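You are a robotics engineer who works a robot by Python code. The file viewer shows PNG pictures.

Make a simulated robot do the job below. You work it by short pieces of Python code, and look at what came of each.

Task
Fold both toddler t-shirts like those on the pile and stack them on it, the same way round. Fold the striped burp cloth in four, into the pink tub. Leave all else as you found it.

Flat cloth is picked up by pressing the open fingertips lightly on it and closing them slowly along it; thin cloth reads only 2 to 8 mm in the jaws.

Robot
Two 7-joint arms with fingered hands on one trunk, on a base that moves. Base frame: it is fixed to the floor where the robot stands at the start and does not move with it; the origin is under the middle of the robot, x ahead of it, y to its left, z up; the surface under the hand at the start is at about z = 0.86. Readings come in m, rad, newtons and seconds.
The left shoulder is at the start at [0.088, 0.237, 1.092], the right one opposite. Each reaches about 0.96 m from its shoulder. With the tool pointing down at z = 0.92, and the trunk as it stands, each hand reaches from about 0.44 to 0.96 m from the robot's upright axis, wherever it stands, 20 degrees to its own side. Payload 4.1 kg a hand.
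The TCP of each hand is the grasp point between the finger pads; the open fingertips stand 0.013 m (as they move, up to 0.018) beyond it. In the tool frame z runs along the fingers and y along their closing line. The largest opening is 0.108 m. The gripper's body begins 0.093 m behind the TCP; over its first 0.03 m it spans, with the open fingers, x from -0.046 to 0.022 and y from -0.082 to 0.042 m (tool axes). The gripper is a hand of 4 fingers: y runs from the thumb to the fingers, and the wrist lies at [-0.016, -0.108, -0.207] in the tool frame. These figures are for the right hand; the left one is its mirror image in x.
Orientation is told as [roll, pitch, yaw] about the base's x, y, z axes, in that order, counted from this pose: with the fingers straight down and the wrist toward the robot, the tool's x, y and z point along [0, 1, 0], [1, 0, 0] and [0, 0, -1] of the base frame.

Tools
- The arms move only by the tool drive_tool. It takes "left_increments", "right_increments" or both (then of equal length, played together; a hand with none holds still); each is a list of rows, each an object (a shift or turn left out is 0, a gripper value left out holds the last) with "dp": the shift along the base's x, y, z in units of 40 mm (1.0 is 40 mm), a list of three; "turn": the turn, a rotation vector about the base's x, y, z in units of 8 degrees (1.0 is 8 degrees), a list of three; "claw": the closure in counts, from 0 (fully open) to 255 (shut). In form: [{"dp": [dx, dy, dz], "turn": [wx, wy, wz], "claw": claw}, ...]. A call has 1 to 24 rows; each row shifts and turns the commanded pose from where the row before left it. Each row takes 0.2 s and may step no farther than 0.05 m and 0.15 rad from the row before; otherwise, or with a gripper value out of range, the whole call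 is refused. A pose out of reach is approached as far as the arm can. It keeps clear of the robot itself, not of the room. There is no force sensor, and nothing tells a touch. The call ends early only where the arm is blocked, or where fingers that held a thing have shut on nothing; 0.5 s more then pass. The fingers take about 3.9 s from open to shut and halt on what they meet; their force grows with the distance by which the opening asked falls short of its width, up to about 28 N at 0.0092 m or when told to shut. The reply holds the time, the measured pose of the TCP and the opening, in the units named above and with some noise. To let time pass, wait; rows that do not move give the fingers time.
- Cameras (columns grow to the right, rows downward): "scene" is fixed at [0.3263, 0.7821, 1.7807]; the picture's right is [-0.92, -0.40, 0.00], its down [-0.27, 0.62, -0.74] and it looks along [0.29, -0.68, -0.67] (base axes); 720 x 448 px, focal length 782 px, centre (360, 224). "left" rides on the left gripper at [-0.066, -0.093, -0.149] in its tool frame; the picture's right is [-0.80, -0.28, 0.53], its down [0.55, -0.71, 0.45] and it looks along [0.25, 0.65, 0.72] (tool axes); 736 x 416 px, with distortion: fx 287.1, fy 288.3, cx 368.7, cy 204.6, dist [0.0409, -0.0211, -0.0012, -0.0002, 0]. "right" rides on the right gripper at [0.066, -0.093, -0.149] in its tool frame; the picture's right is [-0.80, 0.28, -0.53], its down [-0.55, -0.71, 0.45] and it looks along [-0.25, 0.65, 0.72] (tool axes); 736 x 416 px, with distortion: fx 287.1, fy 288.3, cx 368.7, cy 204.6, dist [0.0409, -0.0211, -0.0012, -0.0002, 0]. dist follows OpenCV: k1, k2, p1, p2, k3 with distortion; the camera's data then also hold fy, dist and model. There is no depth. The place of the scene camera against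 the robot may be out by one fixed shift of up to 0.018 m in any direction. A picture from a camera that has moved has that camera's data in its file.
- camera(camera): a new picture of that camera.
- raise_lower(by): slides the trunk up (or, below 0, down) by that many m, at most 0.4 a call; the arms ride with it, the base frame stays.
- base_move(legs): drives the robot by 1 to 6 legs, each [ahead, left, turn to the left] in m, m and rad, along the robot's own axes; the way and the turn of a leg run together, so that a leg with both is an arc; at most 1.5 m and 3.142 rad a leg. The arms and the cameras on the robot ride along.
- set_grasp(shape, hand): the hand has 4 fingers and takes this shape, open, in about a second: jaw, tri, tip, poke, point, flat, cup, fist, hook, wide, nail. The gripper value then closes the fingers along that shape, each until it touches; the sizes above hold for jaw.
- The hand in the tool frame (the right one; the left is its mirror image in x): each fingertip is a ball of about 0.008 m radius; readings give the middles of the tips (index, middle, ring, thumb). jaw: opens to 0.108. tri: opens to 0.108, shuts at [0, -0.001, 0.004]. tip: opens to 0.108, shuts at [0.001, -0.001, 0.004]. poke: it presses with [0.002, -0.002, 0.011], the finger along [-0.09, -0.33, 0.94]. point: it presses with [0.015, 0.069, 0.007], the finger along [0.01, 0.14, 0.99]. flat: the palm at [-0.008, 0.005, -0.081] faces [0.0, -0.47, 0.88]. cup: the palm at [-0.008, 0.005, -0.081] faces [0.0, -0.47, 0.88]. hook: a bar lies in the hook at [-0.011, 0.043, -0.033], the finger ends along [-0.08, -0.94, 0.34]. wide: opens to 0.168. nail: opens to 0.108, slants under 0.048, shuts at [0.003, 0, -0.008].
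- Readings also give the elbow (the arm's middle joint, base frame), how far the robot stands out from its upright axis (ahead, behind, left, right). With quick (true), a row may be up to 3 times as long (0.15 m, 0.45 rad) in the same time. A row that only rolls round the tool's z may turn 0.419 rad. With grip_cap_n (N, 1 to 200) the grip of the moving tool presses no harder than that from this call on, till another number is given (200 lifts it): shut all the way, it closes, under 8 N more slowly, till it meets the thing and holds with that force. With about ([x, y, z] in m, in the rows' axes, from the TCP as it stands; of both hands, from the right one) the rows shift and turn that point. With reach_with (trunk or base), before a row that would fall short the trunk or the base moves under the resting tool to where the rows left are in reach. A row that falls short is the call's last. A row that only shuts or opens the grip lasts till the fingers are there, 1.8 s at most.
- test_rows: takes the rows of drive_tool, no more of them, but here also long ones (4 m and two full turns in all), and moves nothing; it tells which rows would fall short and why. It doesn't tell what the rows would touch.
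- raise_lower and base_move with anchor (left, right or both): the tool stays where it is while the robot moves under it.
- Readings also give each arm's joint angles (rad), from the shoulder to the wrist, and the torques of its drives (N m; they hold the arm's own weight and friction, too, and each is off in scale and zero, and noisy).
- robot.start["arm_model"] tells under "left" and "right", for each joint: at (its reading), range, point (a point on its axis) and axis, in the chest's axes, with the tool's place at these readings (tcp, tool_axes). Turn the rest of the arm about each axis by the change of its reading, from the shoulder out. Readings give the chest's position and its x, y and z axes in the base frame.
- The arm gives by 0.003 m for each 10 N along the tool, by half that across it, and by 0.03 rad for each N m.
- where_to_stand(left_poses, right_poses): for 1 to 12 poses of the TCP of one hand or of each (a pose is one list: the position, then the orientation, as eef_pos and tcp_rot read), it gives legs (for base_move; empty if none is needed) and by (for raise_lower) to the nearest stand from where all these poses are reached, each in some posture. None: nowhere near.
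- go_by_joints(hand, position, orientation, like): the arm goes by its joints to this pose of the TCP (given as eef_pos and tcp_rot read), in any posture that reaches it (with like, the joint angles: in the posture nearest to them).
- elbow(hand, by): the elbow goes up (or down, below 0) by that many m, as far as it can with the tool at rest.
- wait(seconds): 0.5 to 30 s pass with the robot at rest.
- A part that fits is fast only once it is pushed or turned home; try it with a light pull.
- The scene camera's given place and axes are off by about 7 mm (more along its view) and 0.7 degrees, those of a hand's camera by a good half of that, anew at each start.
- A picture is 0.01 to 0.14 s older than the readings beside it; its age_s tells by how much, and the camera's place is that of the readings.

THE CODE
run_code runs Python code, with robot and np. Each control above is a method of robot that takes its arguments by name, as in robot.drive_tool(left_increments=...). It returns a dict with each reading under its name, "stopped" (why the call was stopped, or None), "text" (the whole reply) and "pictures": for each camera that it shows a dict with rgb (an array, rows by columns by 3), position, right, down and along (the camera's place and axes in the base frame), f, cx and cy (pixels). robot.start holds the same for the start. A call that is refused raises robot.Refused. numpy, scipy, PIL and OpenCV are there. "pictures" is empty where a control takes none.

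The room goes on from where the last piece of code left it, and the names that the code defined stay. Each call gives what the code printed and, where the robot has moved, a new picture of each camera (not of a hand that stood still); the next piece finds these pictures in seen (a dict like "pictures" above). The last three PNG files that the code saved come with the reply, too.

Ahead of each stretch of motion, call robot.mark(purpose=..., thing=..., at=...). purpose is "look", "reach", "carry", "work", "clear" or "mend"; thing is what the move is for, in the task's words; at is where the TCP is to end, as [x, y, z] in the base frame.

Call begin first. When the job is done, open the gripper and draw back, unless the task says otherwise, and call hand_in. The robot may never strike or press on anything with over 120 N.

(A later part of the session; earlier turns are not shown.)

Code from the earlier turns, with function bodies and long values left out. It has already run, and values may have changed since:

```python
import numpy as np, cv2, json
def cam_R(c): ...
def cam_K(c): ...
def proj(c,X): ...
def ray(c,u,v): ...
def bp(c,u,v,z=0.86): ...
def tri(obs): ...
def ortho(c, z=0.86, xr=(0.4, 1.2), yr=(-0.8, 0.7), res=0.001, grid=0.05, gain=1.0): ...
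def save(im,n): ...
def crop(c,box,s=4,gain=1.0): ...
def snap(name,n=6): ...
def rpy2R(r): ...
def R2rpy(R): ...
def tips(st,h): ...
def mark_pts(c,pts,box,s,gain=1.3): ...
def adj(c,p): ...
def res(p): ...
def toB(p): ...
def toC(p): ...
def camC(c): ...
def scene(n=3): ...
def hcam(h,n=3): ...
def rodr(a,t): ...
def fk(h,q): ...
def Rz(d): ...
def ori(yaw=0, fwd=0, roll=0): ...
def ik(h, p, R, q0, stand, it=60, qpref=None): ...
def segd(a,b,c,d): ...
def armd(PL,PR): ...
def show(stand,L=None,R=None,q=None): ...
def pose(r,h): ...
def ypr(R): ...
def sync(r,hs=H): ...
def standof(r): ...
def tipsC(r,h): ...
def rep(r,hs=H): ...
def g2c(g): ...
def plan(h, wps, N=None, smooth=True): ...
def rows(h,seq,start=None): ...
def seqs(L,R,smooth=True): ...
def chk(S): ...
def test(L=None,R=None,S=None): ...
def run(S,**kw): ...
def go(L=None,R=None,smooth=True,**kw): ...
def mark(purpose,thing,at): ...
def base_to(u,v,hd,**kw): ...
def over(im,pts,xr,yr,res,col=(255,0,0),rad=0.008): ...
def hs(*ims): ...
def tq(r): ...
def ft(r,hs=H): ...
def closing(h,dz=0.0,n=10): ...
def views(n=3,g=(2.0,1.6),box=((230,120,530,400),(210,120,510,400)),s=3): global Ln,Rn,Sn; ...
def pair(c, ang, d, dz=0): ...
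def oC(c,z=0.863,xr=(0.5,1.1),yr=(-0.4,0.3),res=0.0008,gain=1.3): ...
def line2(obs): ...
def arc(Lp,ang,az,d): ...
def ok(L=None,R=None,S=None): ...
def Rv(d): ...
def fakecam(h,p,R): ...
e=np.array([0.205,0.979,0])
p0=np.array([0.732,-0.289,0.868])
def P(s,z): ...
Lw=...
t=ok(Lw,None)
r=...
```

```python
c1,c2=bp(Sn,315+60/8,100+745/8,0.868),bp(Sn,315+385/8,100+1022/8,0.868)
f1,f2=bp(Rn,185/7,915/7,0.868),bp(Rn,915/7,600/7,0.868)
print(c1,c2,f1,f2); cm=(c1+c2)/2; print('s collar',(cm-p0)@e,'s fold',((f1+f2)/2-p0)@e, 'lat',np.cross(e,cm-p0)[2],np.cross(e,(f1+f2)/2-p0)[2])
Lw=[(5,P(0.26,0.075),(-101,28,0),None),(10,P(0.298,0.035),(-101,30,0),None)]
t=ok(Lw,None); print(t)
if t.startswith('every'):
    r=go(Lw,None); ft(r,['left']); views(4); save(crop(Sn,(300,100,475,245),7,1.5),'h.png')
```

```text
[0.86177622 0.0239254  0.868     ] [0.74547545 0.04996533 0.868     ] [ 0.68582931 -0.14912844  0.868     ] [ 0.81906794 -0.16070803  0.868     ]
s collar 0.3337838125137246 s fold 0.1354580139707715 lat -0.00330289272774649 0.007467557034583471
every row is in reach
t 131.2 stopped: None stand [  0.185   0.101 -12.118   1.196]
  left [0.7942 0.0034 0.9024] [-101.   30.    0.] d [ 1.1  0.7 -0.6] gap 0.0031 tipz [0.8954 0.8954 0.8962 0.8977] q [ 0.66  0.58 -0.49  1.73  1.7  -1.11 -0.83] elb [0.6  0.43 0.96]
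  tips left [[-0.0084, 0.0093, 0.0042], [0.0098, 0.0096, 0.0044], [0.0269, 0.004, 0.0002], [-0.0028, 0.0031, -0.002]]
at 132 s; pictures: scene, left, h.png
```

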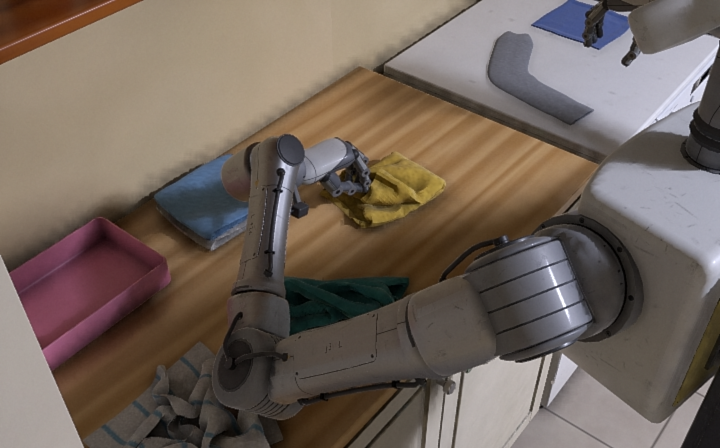

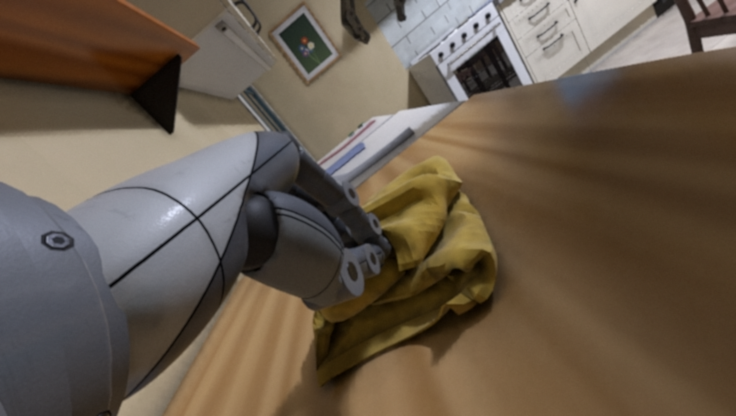

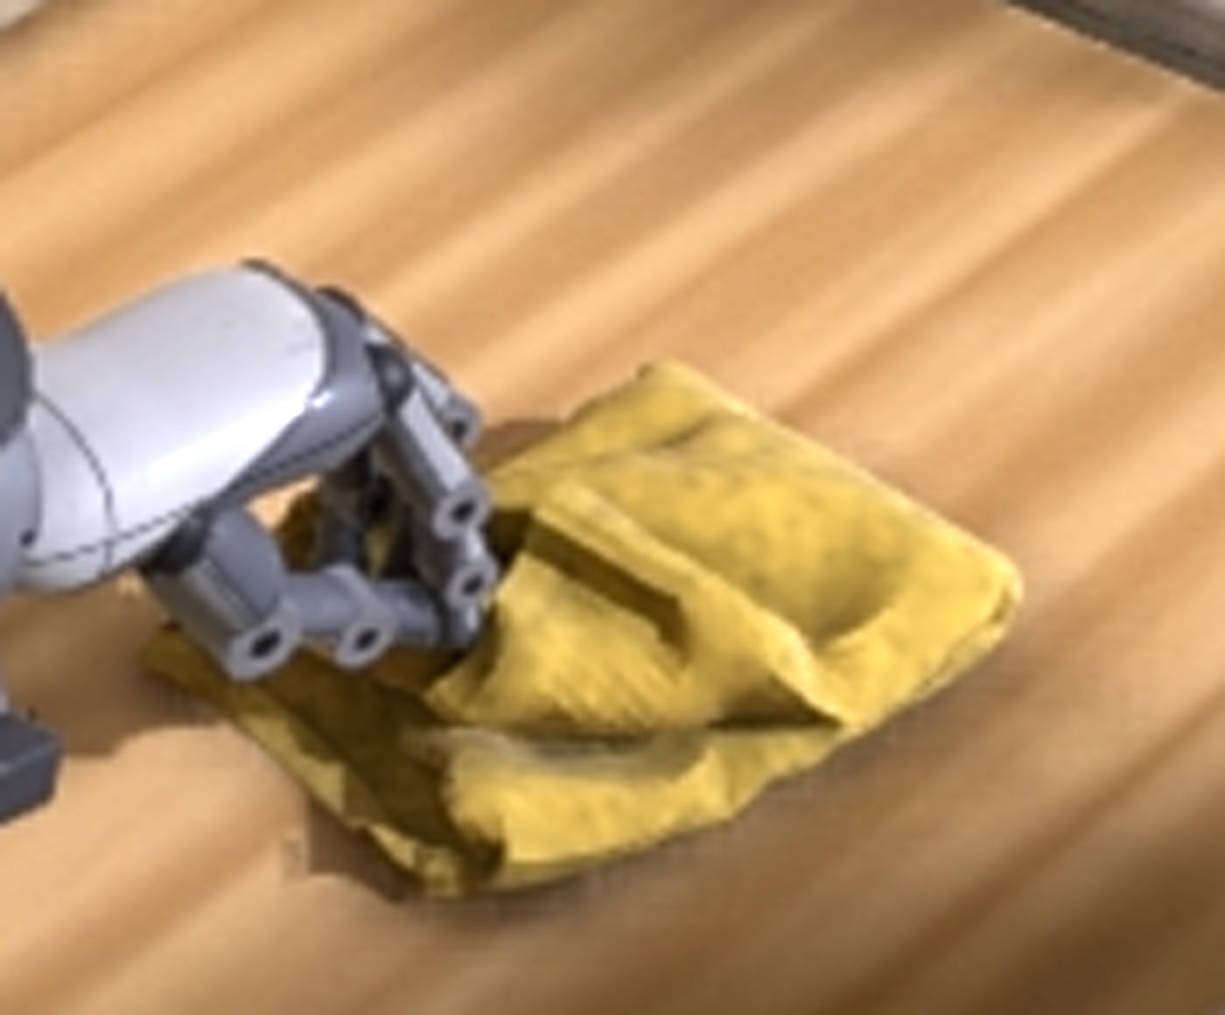

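```python
Lw=[(4,P(0.302,0.038),(-101,24,0),0.022),(8,P(0.312,0.065),(-98,12,0),0.04),(15,(0.78,0.09,1.0),(-70,0,0),0.045)]
t=ok(Lw,None); print(t)
if t.startswith('every'):
    mark('clear','yellow toddler t-shirt',Lw[-1][1]); r=go(Lw,None); views(4)
    def oP(c,g,z=0.88,xr=(0.62,0.95),yr=(-0.22,0.12)): return ortho(c,z,xr,yr,0.0004,gain=g)
    save(hs(oP(Ln,1.6),oP(Sn,1.5)),'h.png')
```

```text
every row is in reach
t 135.7 stopped: None stand [  0.185   0.101 -12.118   1.196]
  left [0.7818 0.0902 0.9995] [-70.1   0.2  -0.2] d [ 1.8  0.2 -0.5] gap 0.0444 tipz [0.9879 0.9883 0.9912 0.9884] q [ 0.84  0.83 -0.6   2.17  1.21 -1.39  0.24] elb [0.64 0.49 1.06]
at 136 s; pictures: scene, left, h.png
```

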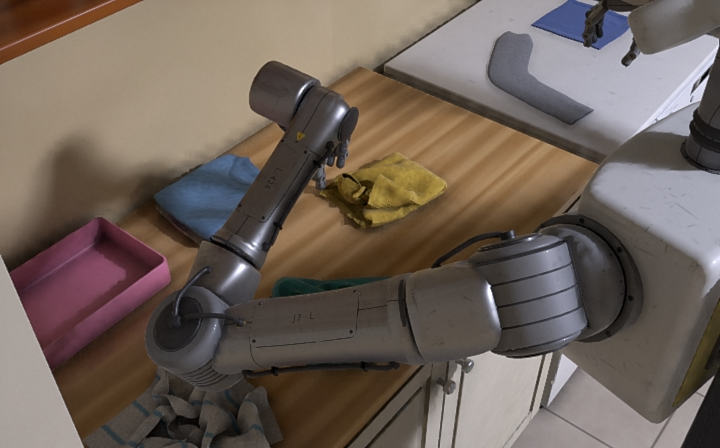

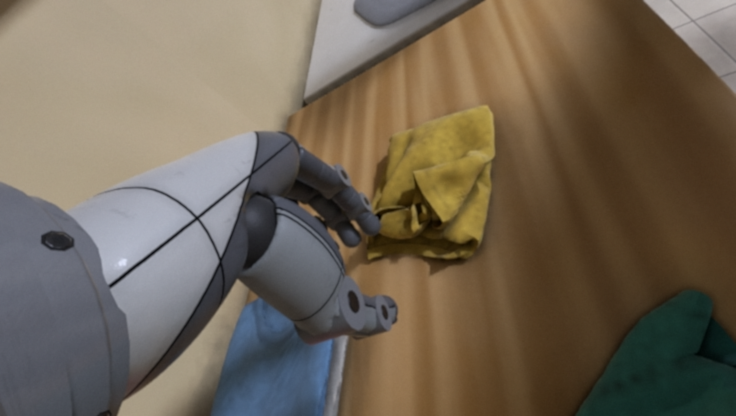

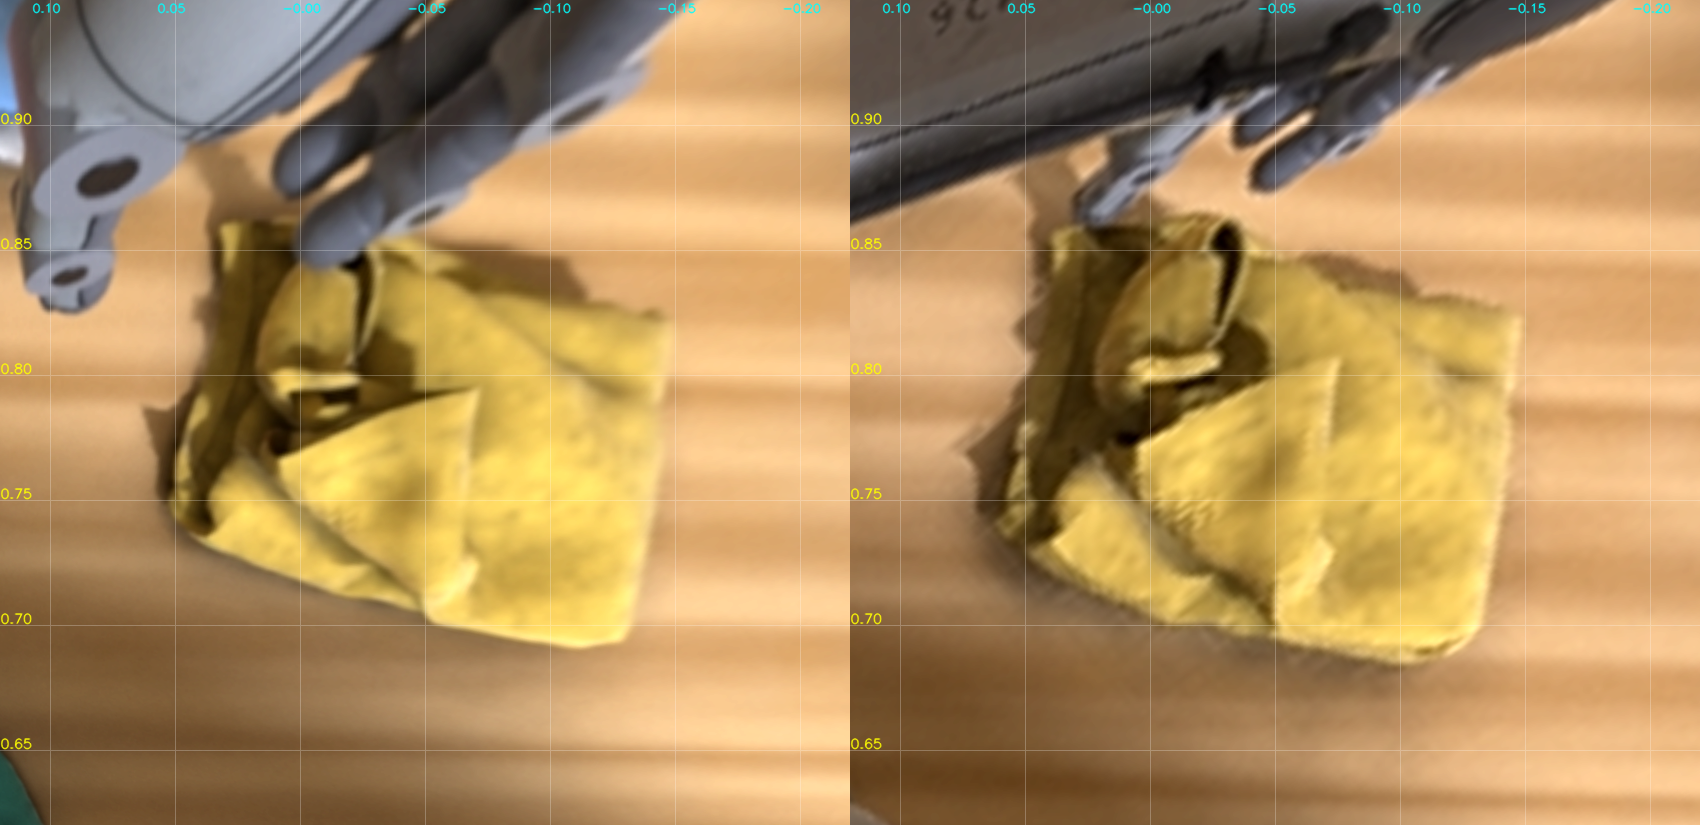

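```python
def opt(c,z,xr,yr,res,px,py): return proj(c,[xr[1]-py*res,yr[1]-px*res,z])
XR,YR=(0.62,0.95),(-0.22,0.12)
def t2(pl,ps): return tri([(Ln,*opt(Ln,0.88,XR,YR,0.0004,*pl)),(Sn,*opt(Sn,0.88,XR,YR,0.0004,ps[0]-850,ps[1]))])
for nm,a_,b_ in [('ear tip',(476,388),(1337,358)),('ear left',(280,460),(1137,445)),('ear base',(476,568),(1332,545)),('mid curl',(358,378),(1220,358)),('far fold',(668,318),(1520,318)),('near fold',(628,635),(1478,632)),('collar far',(222,226),(1053,232))]:
    X,er=t2(a_,b_); print(nm,np.round(X,3),er)
save(hs(crop(Ln,(360,95,510,275),6,1.7),crop(Sn,(315,140,455,240),7,1.6)),'a.png'); save(crop(Rn,(0,0,160,150),6,1.6),'b.png')
```

```text
ear tip [ 0.782 -0.043  0.912] [array([0. , 0.2]), array([ 0.1, -0. ])]
ear left [0.763 0.015 0.892] [array([-0.3,  0.7]), array([ 0.4, -0.1])]
ear base [ 0.721 -0.056  0.896] [array([0. , 0.1]), array([0., 0.])]
mid curl [ 0.79  -0.009  0.901] [array([-0.2,  0.5]), array([ 0.3, -0.1])]
far fold [ 0.824 -0.149  0.879] [array([-0.1, -0.1]), array([-0. ,  0.2])]
near fold [ 0.696 -0.129  0.882] [array([0., 0.]), array([0., 0.])]
collar far [0.872 0.023 0.861] [array([-0.3,  0.2]), array([0.2, 0.1])]
at 136 s; pictures: a.png, b.png
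```

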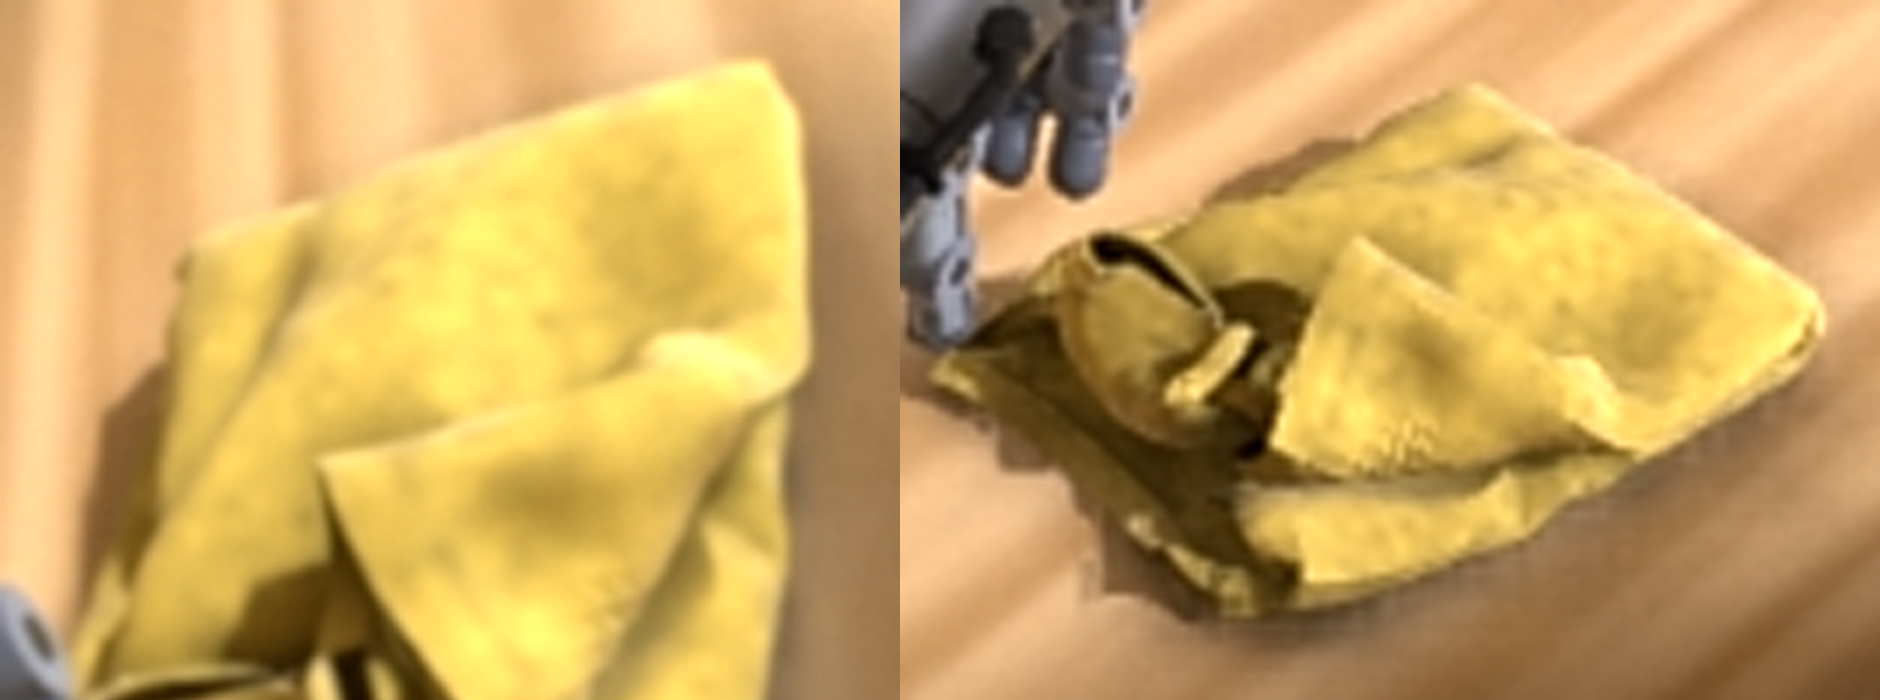

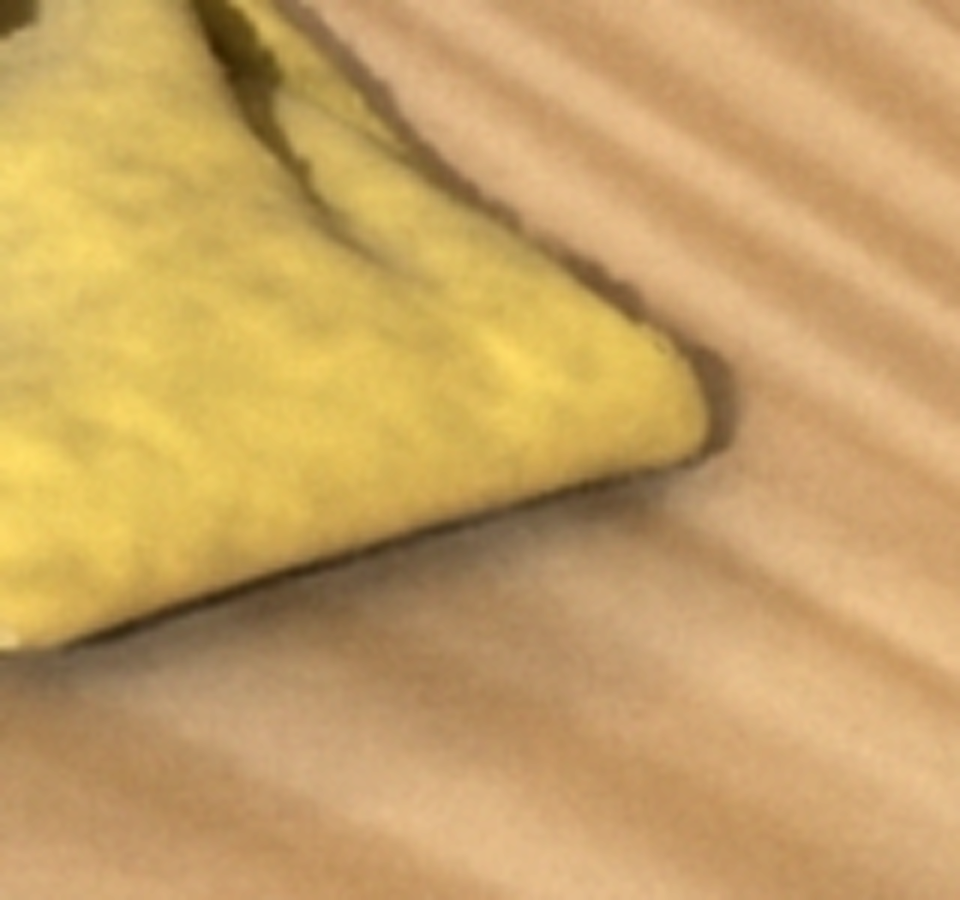

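```python
def viaF(F,o,loc=(0.0104,0.0619,0.0042)): return np.array(F)-ori(*o)@np.array(loc)
o=(-52,-22,0)
Lw=[(9,viaF((0.80,-0.072,0.945),o),o,0.108),(13,viaF((0.797,-0.068,0.896),o),None,None),(17,viaF((0.765,-0.028,0.897),o),None,None),(20,viaF((0.742,0.0,0.899),o),None,None),(24,viaF((0.712,0.04,0.888),o),None,None)]
t=ok(Lw,None); print(t)
if t.startswith('every'):
    mark('mend','yellow toddler t-shirt',Lw[-1][1]); r=go(Lw,None); views(4)
    save(hs(oP(Ln,1.6),oP(Sn,1.5)),'h.png')
```

```text
every row is in reach
t 141.0 stopped: None stand [  0.185   0.101 -12.118   1.195]
  left [0.6713 0.078  0.9153] [-51.9 -22.   -0.1] d [1.9 0.4 0.2] gap 0.1054 tipz [0.8806 0.8809 0.8842 0.9286] q [ 0.93  0.73 -0.96  2.31  1.06 -1.69  0.87] elb [0.65 0.44 1.05]
at 142 s; pictures: scene, left, h.png
```

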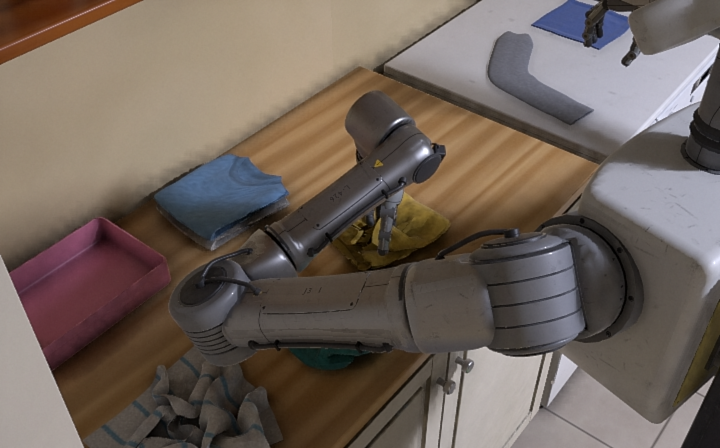

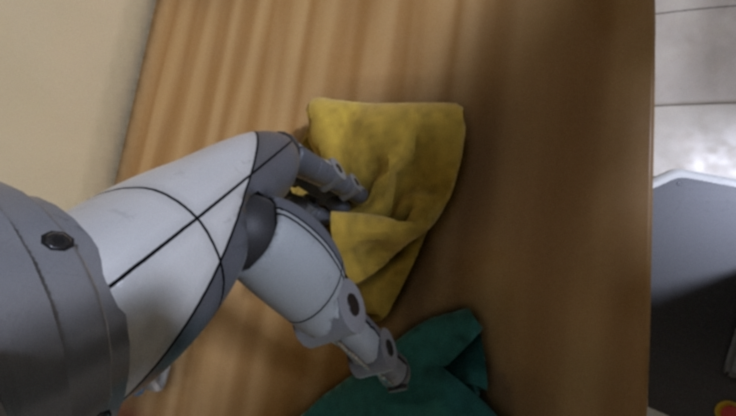

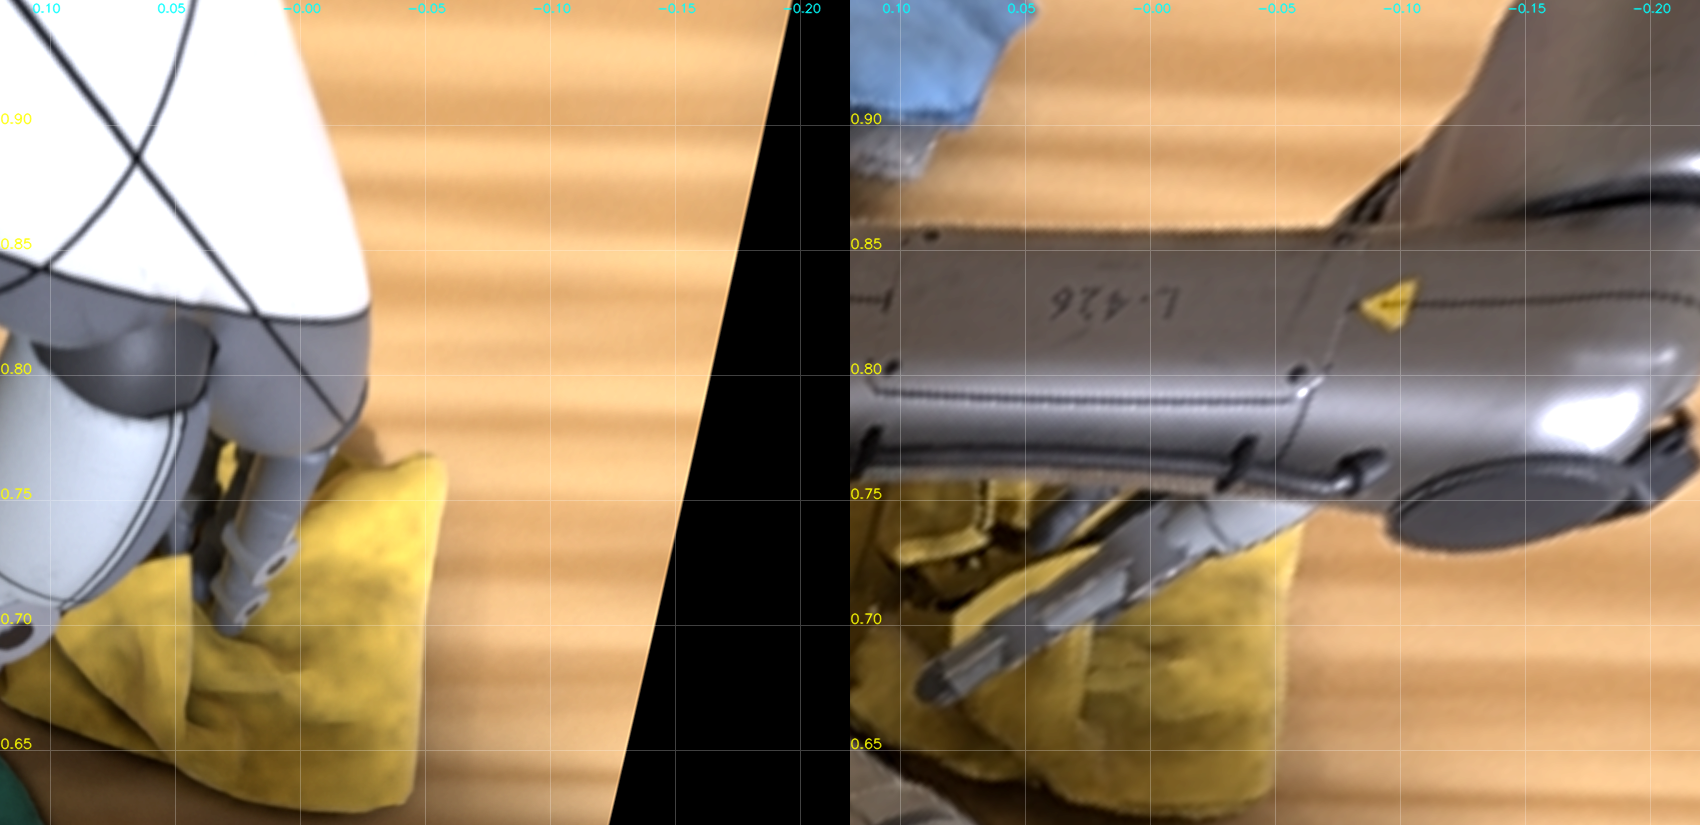

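```python
def viaG(F,o,g): return viaF(F,o,(0.0104,g/2+0.008,0.0042))
Lw=[(2,viaG((0.711,0.041,0.897),o,0.098),None,0.098),(7,viaG((0.698,0.058,0.902),o,0.07),None,0.07),(18,viaG((0.696,0.061,0.904),o,0.013),None,0.013),(19,viaG((0.696,0.061,0.904),o,0.008),None,0.0),(22,None,None,0.0)]
mark('mend','yellow toddler t-shirt',Lw[-2][1]); r=go(Lw,None,smooth=False); ft(r,['left']); views(4)
save(hs(crop(Ln,(280,100,520,380),4,1.7),crop(Sn,(315,160,475,290),7,1.6)),'h.png')
```

```text
t 146.7 stopped: None stand [  0.185   0.101 -12.118   1.195]
  left [0.6839 0.0628 0.9123] [-51.9 -22.2  -0.1] d [ 1.9  0.6 -0.1] gap 0.0 tipz [0.8984 0.8993 0.9031 0.904 ] q [ 0.95  0.69 -0.98  2.25  1.06 -1.68  0.85] elb [0.66 0.42 1.05]
  tips left [[-0.0093, 0.0026, 0.0053], [0.0098, 0.0031, 0.0041], [0.0274, 0.0018, 0.0005], [-0.0011, -0.0089, 0.0039]]
at 147 s; pictures: scene, left
```

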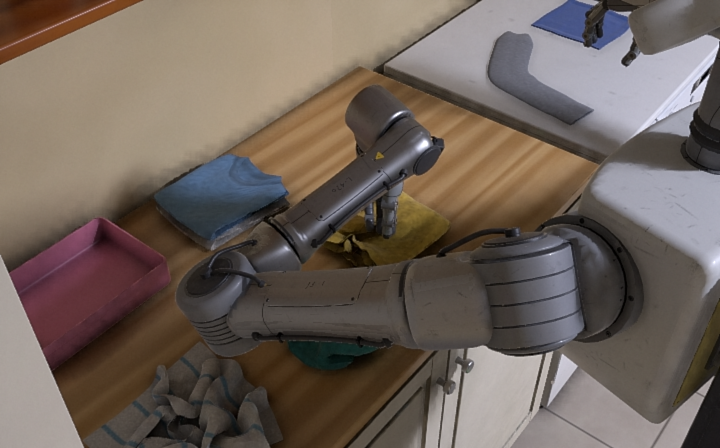

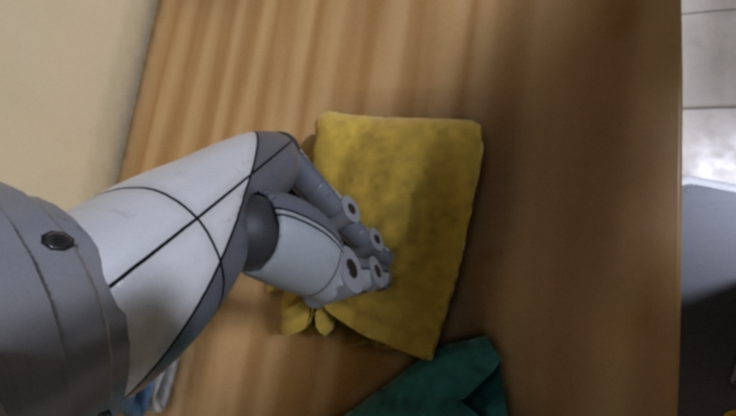

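```python
Lw=[(3,(0.686,0.06,0.935),None,0.015),(12,(0.82,0.10,0.98),(-88,-10,0),0.06)]
t=ok(Lw,None); print(t)
if t.startswith('every'):
    mark('mend','yellow toddler t-shirt',Lw[-1][1]); r=go(Lw,None); A1=Ln; views(4)
    XR,YR=(0.56,0.89),(-0.12,0.22); save(hs(oP(Ln,1.6,0.885,XR,YR),oP(Sn,1.5,0.885,XR,YR)),'h.png')
```

```text
every row is in reach
t 150.5 stopped: None stand [  0.185   0.101 -12.118   1.195]
  left [0.8223 0.1014 0.9798] [-88.1  -9.9  -0.1] d [ 2.3  1.4 -0.2] gap 0.0562 tipz [0.9609 0.9618 0.9655 0.9755] q [ 1.02  0.83 -0.75  1.89  1.47 -1.44 -0.19] elb [0.67 0.46 1.11]
at 151 s; pictures: scene, left, h.png
```

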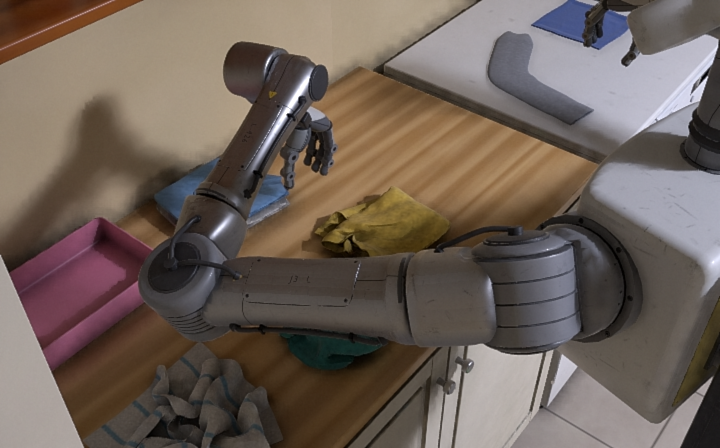

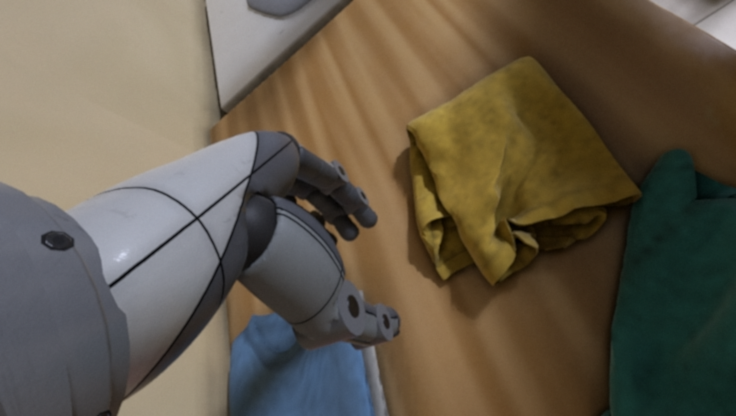

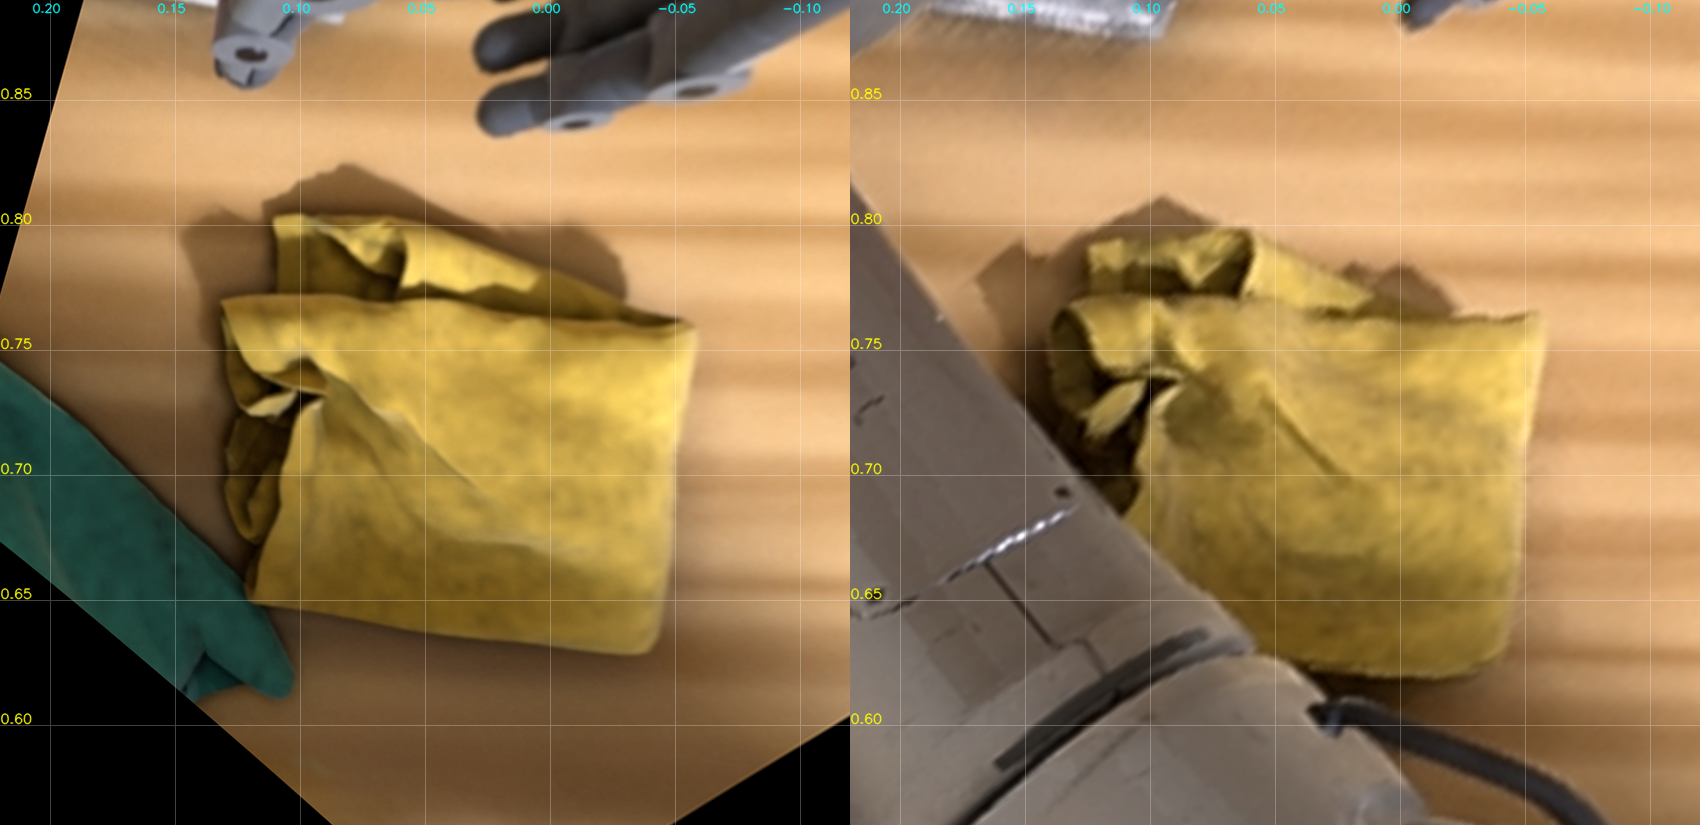

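```python
def t2(pl,ps,z=0.885): return tri([(Ln,*opt(Ln,z,XR,YR,0.0004,*pl)),(Sn,*opt(Sn,z,XR,YR,0.0004,ps[0]-850,ps[1]))])
for nm,a_,b_ in [('far fold',(695,325),(1543,315)),('near fold',(655,645),(1500,660)),('collar far',(275,218),(1090,245)),('shoulder',(405,228),(1250,232)),('hem far',(223,302),(1065,308)),('pleat',(325,385),(1178,382))]:
    X,er=t2(a_,b_); print(nm,np.round(X,3),er)
save(hs(crop(Ln,(395,40,655,300),4,1.7),crop(Sn,(300,170,460,270),6,1.6)),'a.png')
```

```text
far fold [ 0.76  -0.052  0.891] [array([0.2, 0.5]), array([ 0.2, -0.2])]
near fold [ 0.629 -0.046  0.879] [array([0.2, 0.4]), array([ 0.2, -0.2])]
collar far [0.808 0.106 0.863] [array([-0.3,  1.2]), array([ 0.7, -0. ])]
shoulder [0.8   0.057 0.882] [array([-0. ,  0.3]), array([ 0.2, -0. ])]
hem far [0.77  0.13  0.881] [array([-0.1,  0.4]), array([0.2, 0. ])]
pleat [0.736 0.09  0.887] [array([ 0. , -0.2]), array([-0.1,  0.1])]
at 151 s; pictures: a.png
```

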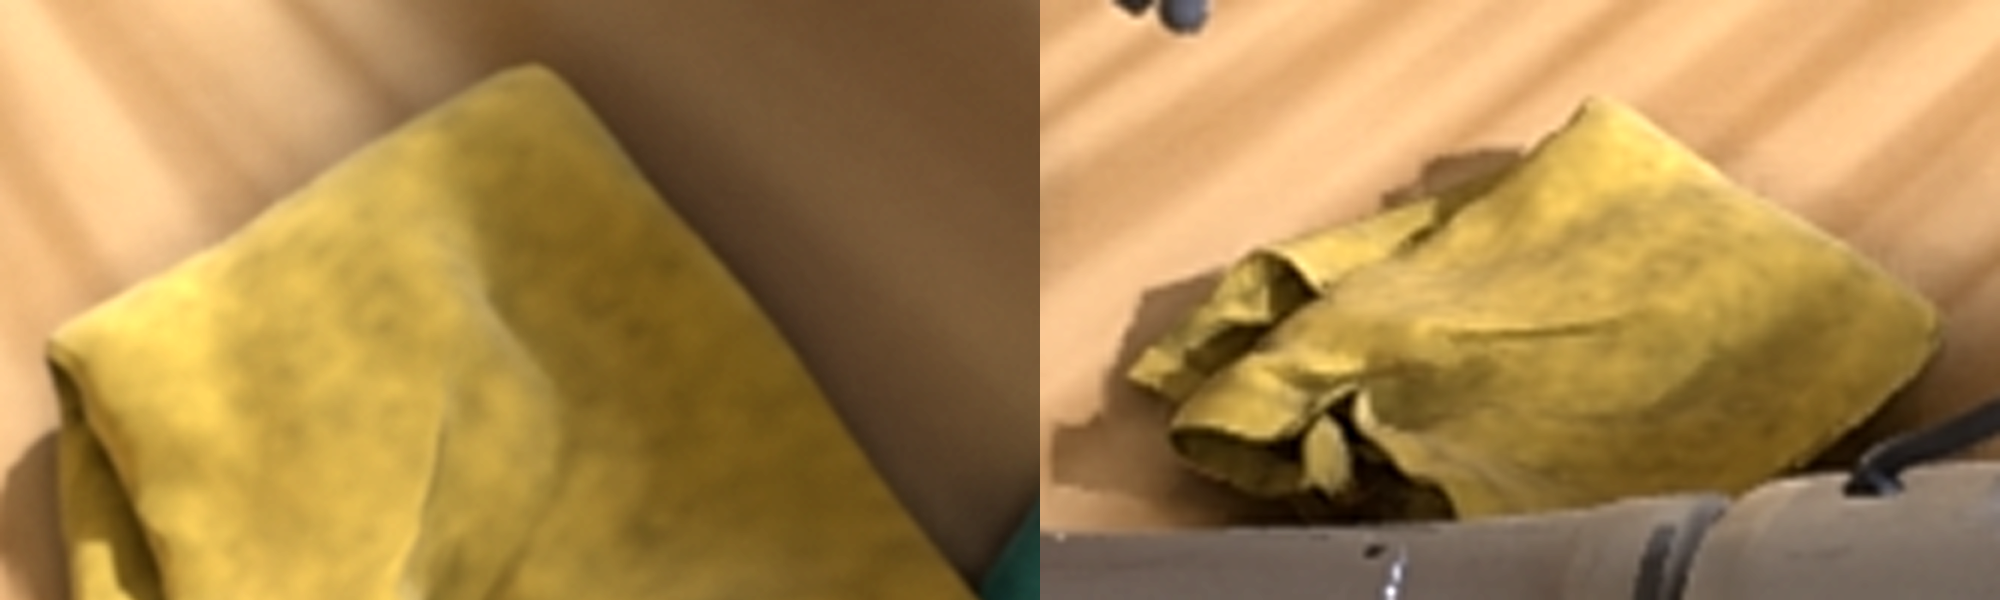

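```python
Lw=[(9,(0.702,-0.038,0.925),(-95,-14,0),0.04),(14,(0.700,-0.037,0.8785),None,None)]
t=ok(Lw,None); print(t)
if t.startswith('every'):
    mark('reach','yellow toddler t-shirt',Lw[-1][1]); r=go(Lw,None); ft(r,['left']); A1=hcam('left')
    r=go([(7,(0.701,-0.029,0.8755),(-95,-12,0),0.013),(8,None,None,0.0),(11,None,None,0.0)],None,smooth=False); ft(r,['left'])
    views(4); save(hs(crop(A1,(260,140,500,380),4,1.5),crop(Ln,(260,140,500,380),4,1.5)),'h.png'); save(crop(Sn,(315,160,475,290),7,1.6),'c.png')
```

```text
every row is in reach
t 153.7 stopped: None stand [  0.185   0.101 -12.118   1.195]
  left [ 0.7013 -0.0361  0.8795] [-94.9 -14.    0.1] d [1.3 0.9 1. ] gap 0.0408 tipz [0.861  0.8605 0.8636 0.8751] q [ 1.01  0.52 -1.04  1.97  1.15 -1.4   0.05] elb [0.67 0.35 1.04]
  tips left [[-0.0079, 0.0274, 0.004], [0.01, 0.028, 0.0044], [0.0268, 0.0292, 0.0009], [0.0015, -0.0283, 0.0033]]
t 156.4 stopped: None stand [  0.185   0.101 -12.118   1.195]
  left [ 0.7032 -0.0281  0.8773] [-95.  -12.2   0. ] d [2.2 0.9 1.8] gap 0.0095 tipz [0.8624 0.8606 0.8667 0.8707] q [ 0.98  0.55 -1.02  1.99  1.15 -1.37  0.03] elb [0.67 0.37 1.04]
  tips left [[-0.0105, 0.0137, 0.0041], [0.0091, 0.0141, 0.0059], [0.0269, 0.0091, 0.0007], [-0.0023, -0.0039, -0.0006]]
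at 157 s; pictures: scene, left, h.png, c.png
```

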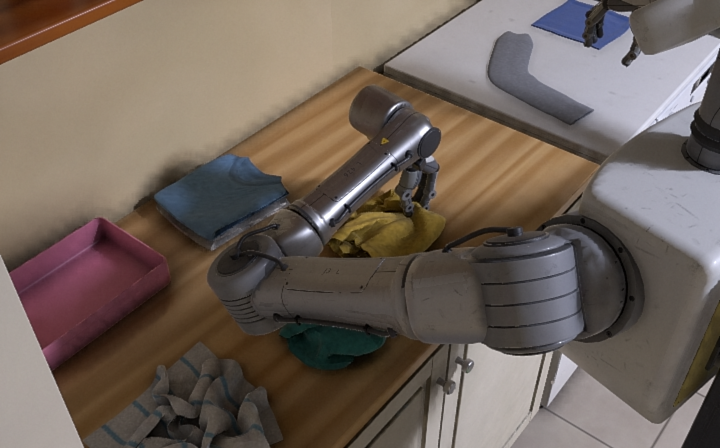

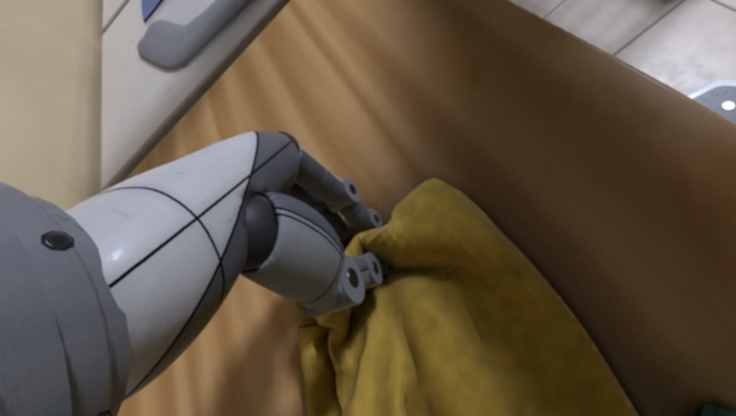

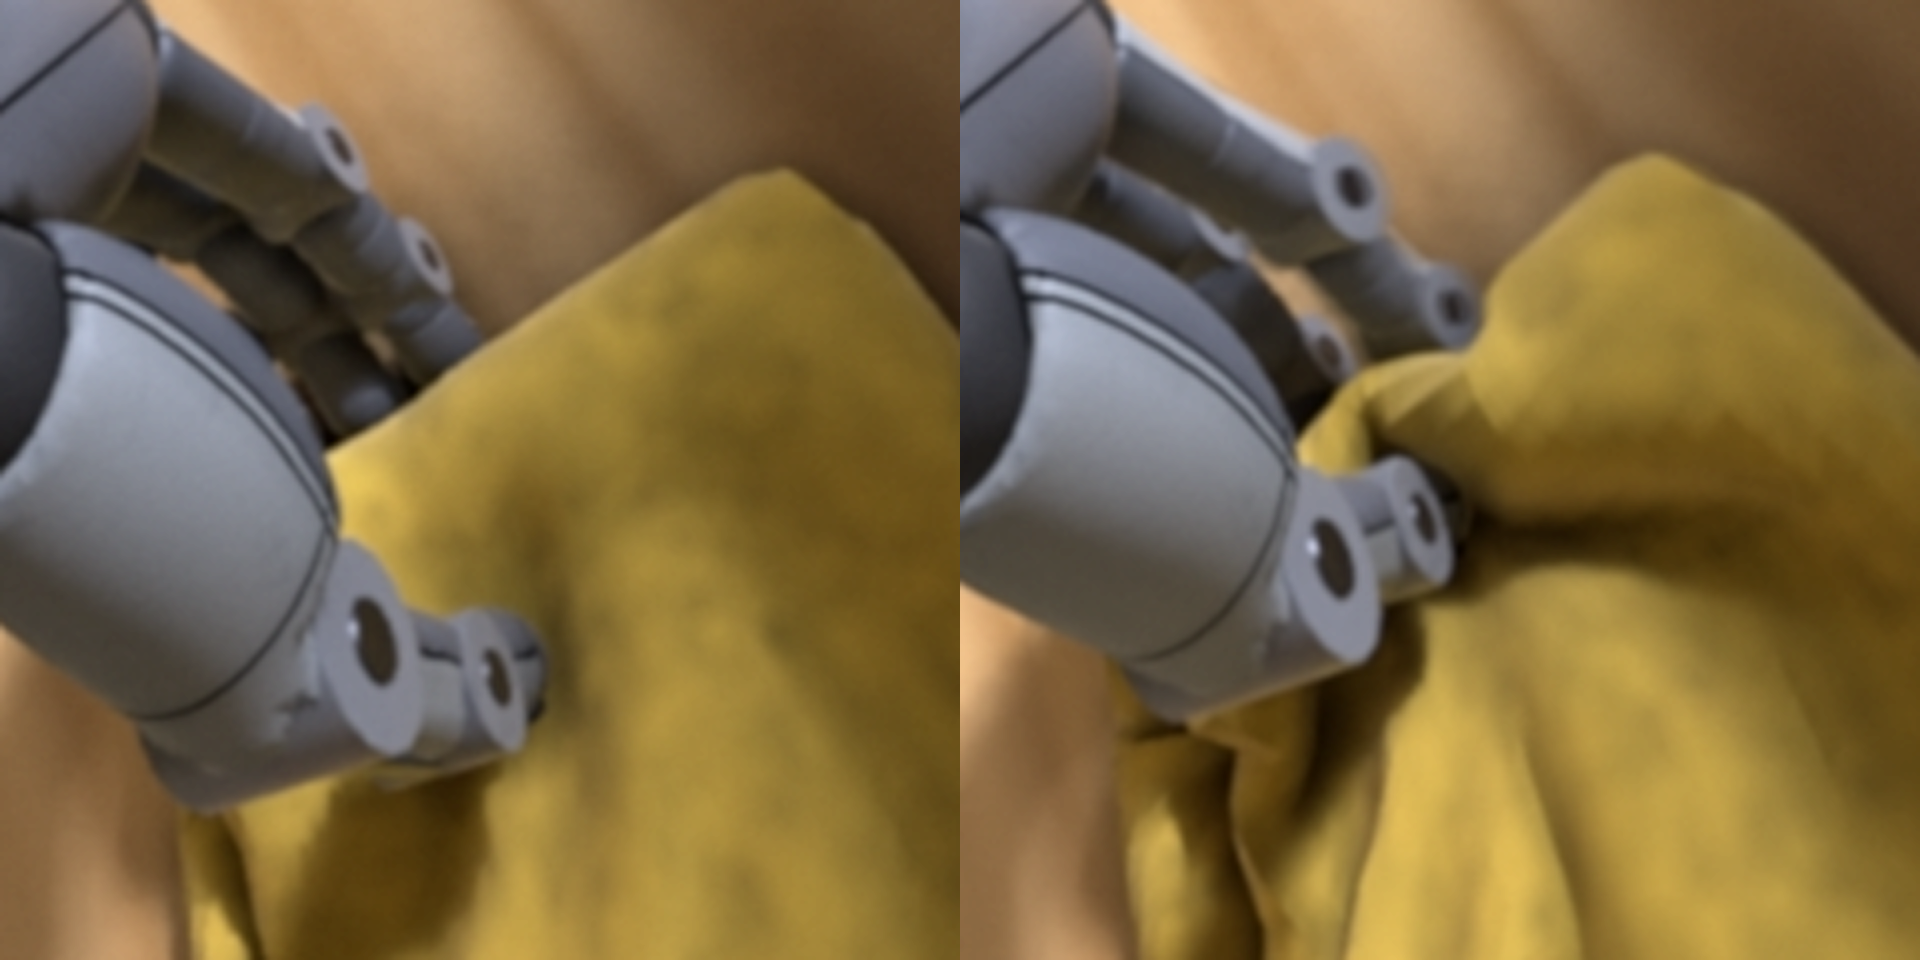

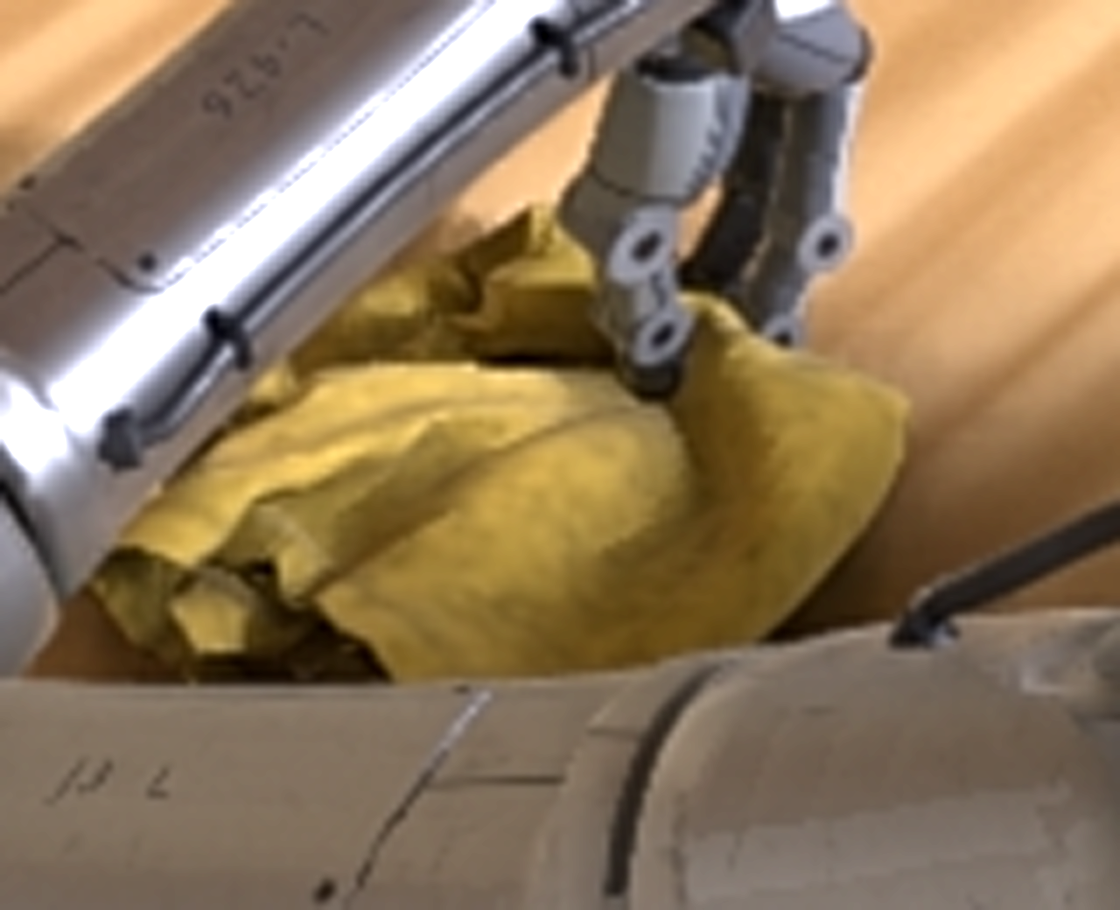

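```python
Lw=[(4,(0.705,-0.015,0.92),(-95,-8,0),None),(11,(0.725,0.04,1.02),(-95,8,0),None),(16,(0.79,0.03,1.07),(-96,18,0),None),(24,(0.92,0.0,1.075),(-97,28,0),None)]
Rw=[(6,None,None,None),(24,(0.72,-0.30,1.05),(10,20,0),None)]
t=ok(Lw,Rw); print(t)
if t.startswith('every'):
    mark('carry','yellow toddler t-shirt',Lw[-1][1]); r=go(Lw,Rw); ft(r,['left']); views(4)
    save(hs(crop(Rn,(0,0,300,250),4,1.8),crop(Sn,(220,30,420,230),5,1.5)),'h.png')
```

```text
every row is in reach
t 163.8 stopped: None stand [  0.185   0.101 -12.118   1.196]
  left [9.2270e-01 9.0000e-04 1.0751e+00] [-96.7  28.   -0.3] d [2.7 0.9 0.1] gap 0.0052 tipz [1.0686 1.0685 1.0684 1.066 ] q [ 1.1   0.6  -0.44  1.33  1.82 -1.27 -0.76] elb [0.69 0.38 1.1 ]
  right [ 0.7216 -0.3003  1.0485] [ 9.9 20.1  0.1] d [ 1.6 -0.3 -1.5] gap 0.0604 tipz [1.0486 1.0503 1.0527 1.0242] q [ 0.48  1.17 -0.13  2.01 -2.01  1.05 -2.85] elb [ 0.29 -0.51  1.09]
  tips left [[-0.0041, 0.0135, 0.0055], [0.0107, 0.011, 0.0042], [0.0267, 0.0056, 0.0014], [-0.0024, -0.0026, -0.0001]]
at 165 s; pictures: scene, right, left
```

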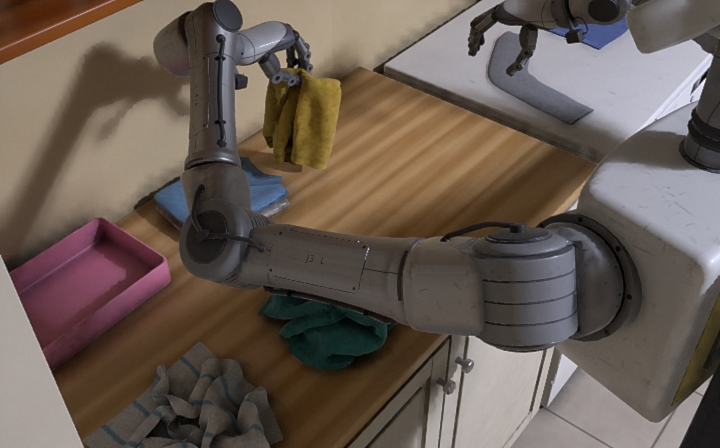

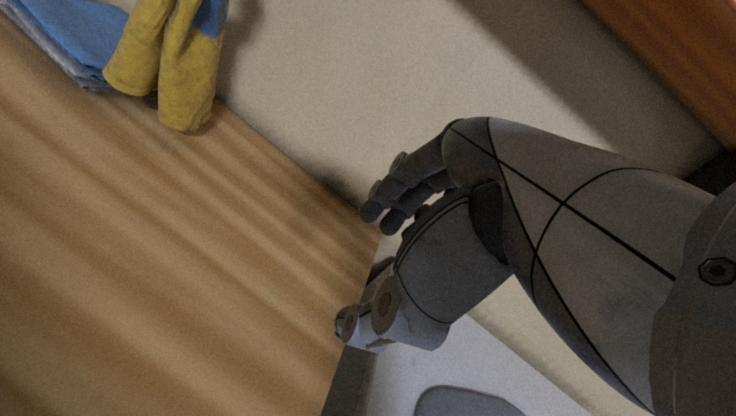

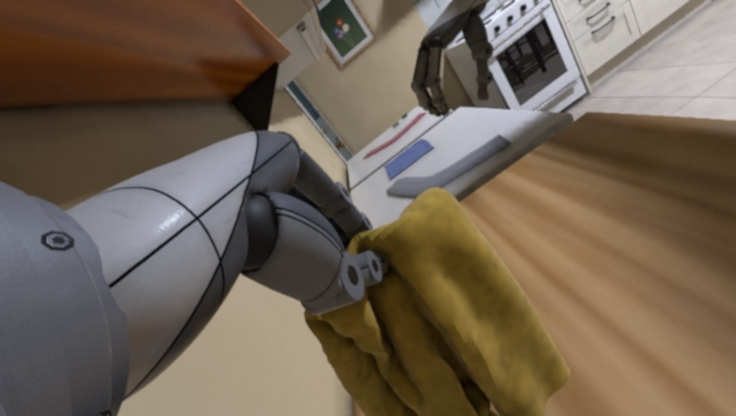

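```python
views(4)
save(hs(crop(Rn,(70,0,270,160),5,1.9),crop(Sn,(245,50,365,190),6,1.6)),'a.png')
```

```text
at 166 s; pictures: h.png, a.png
```

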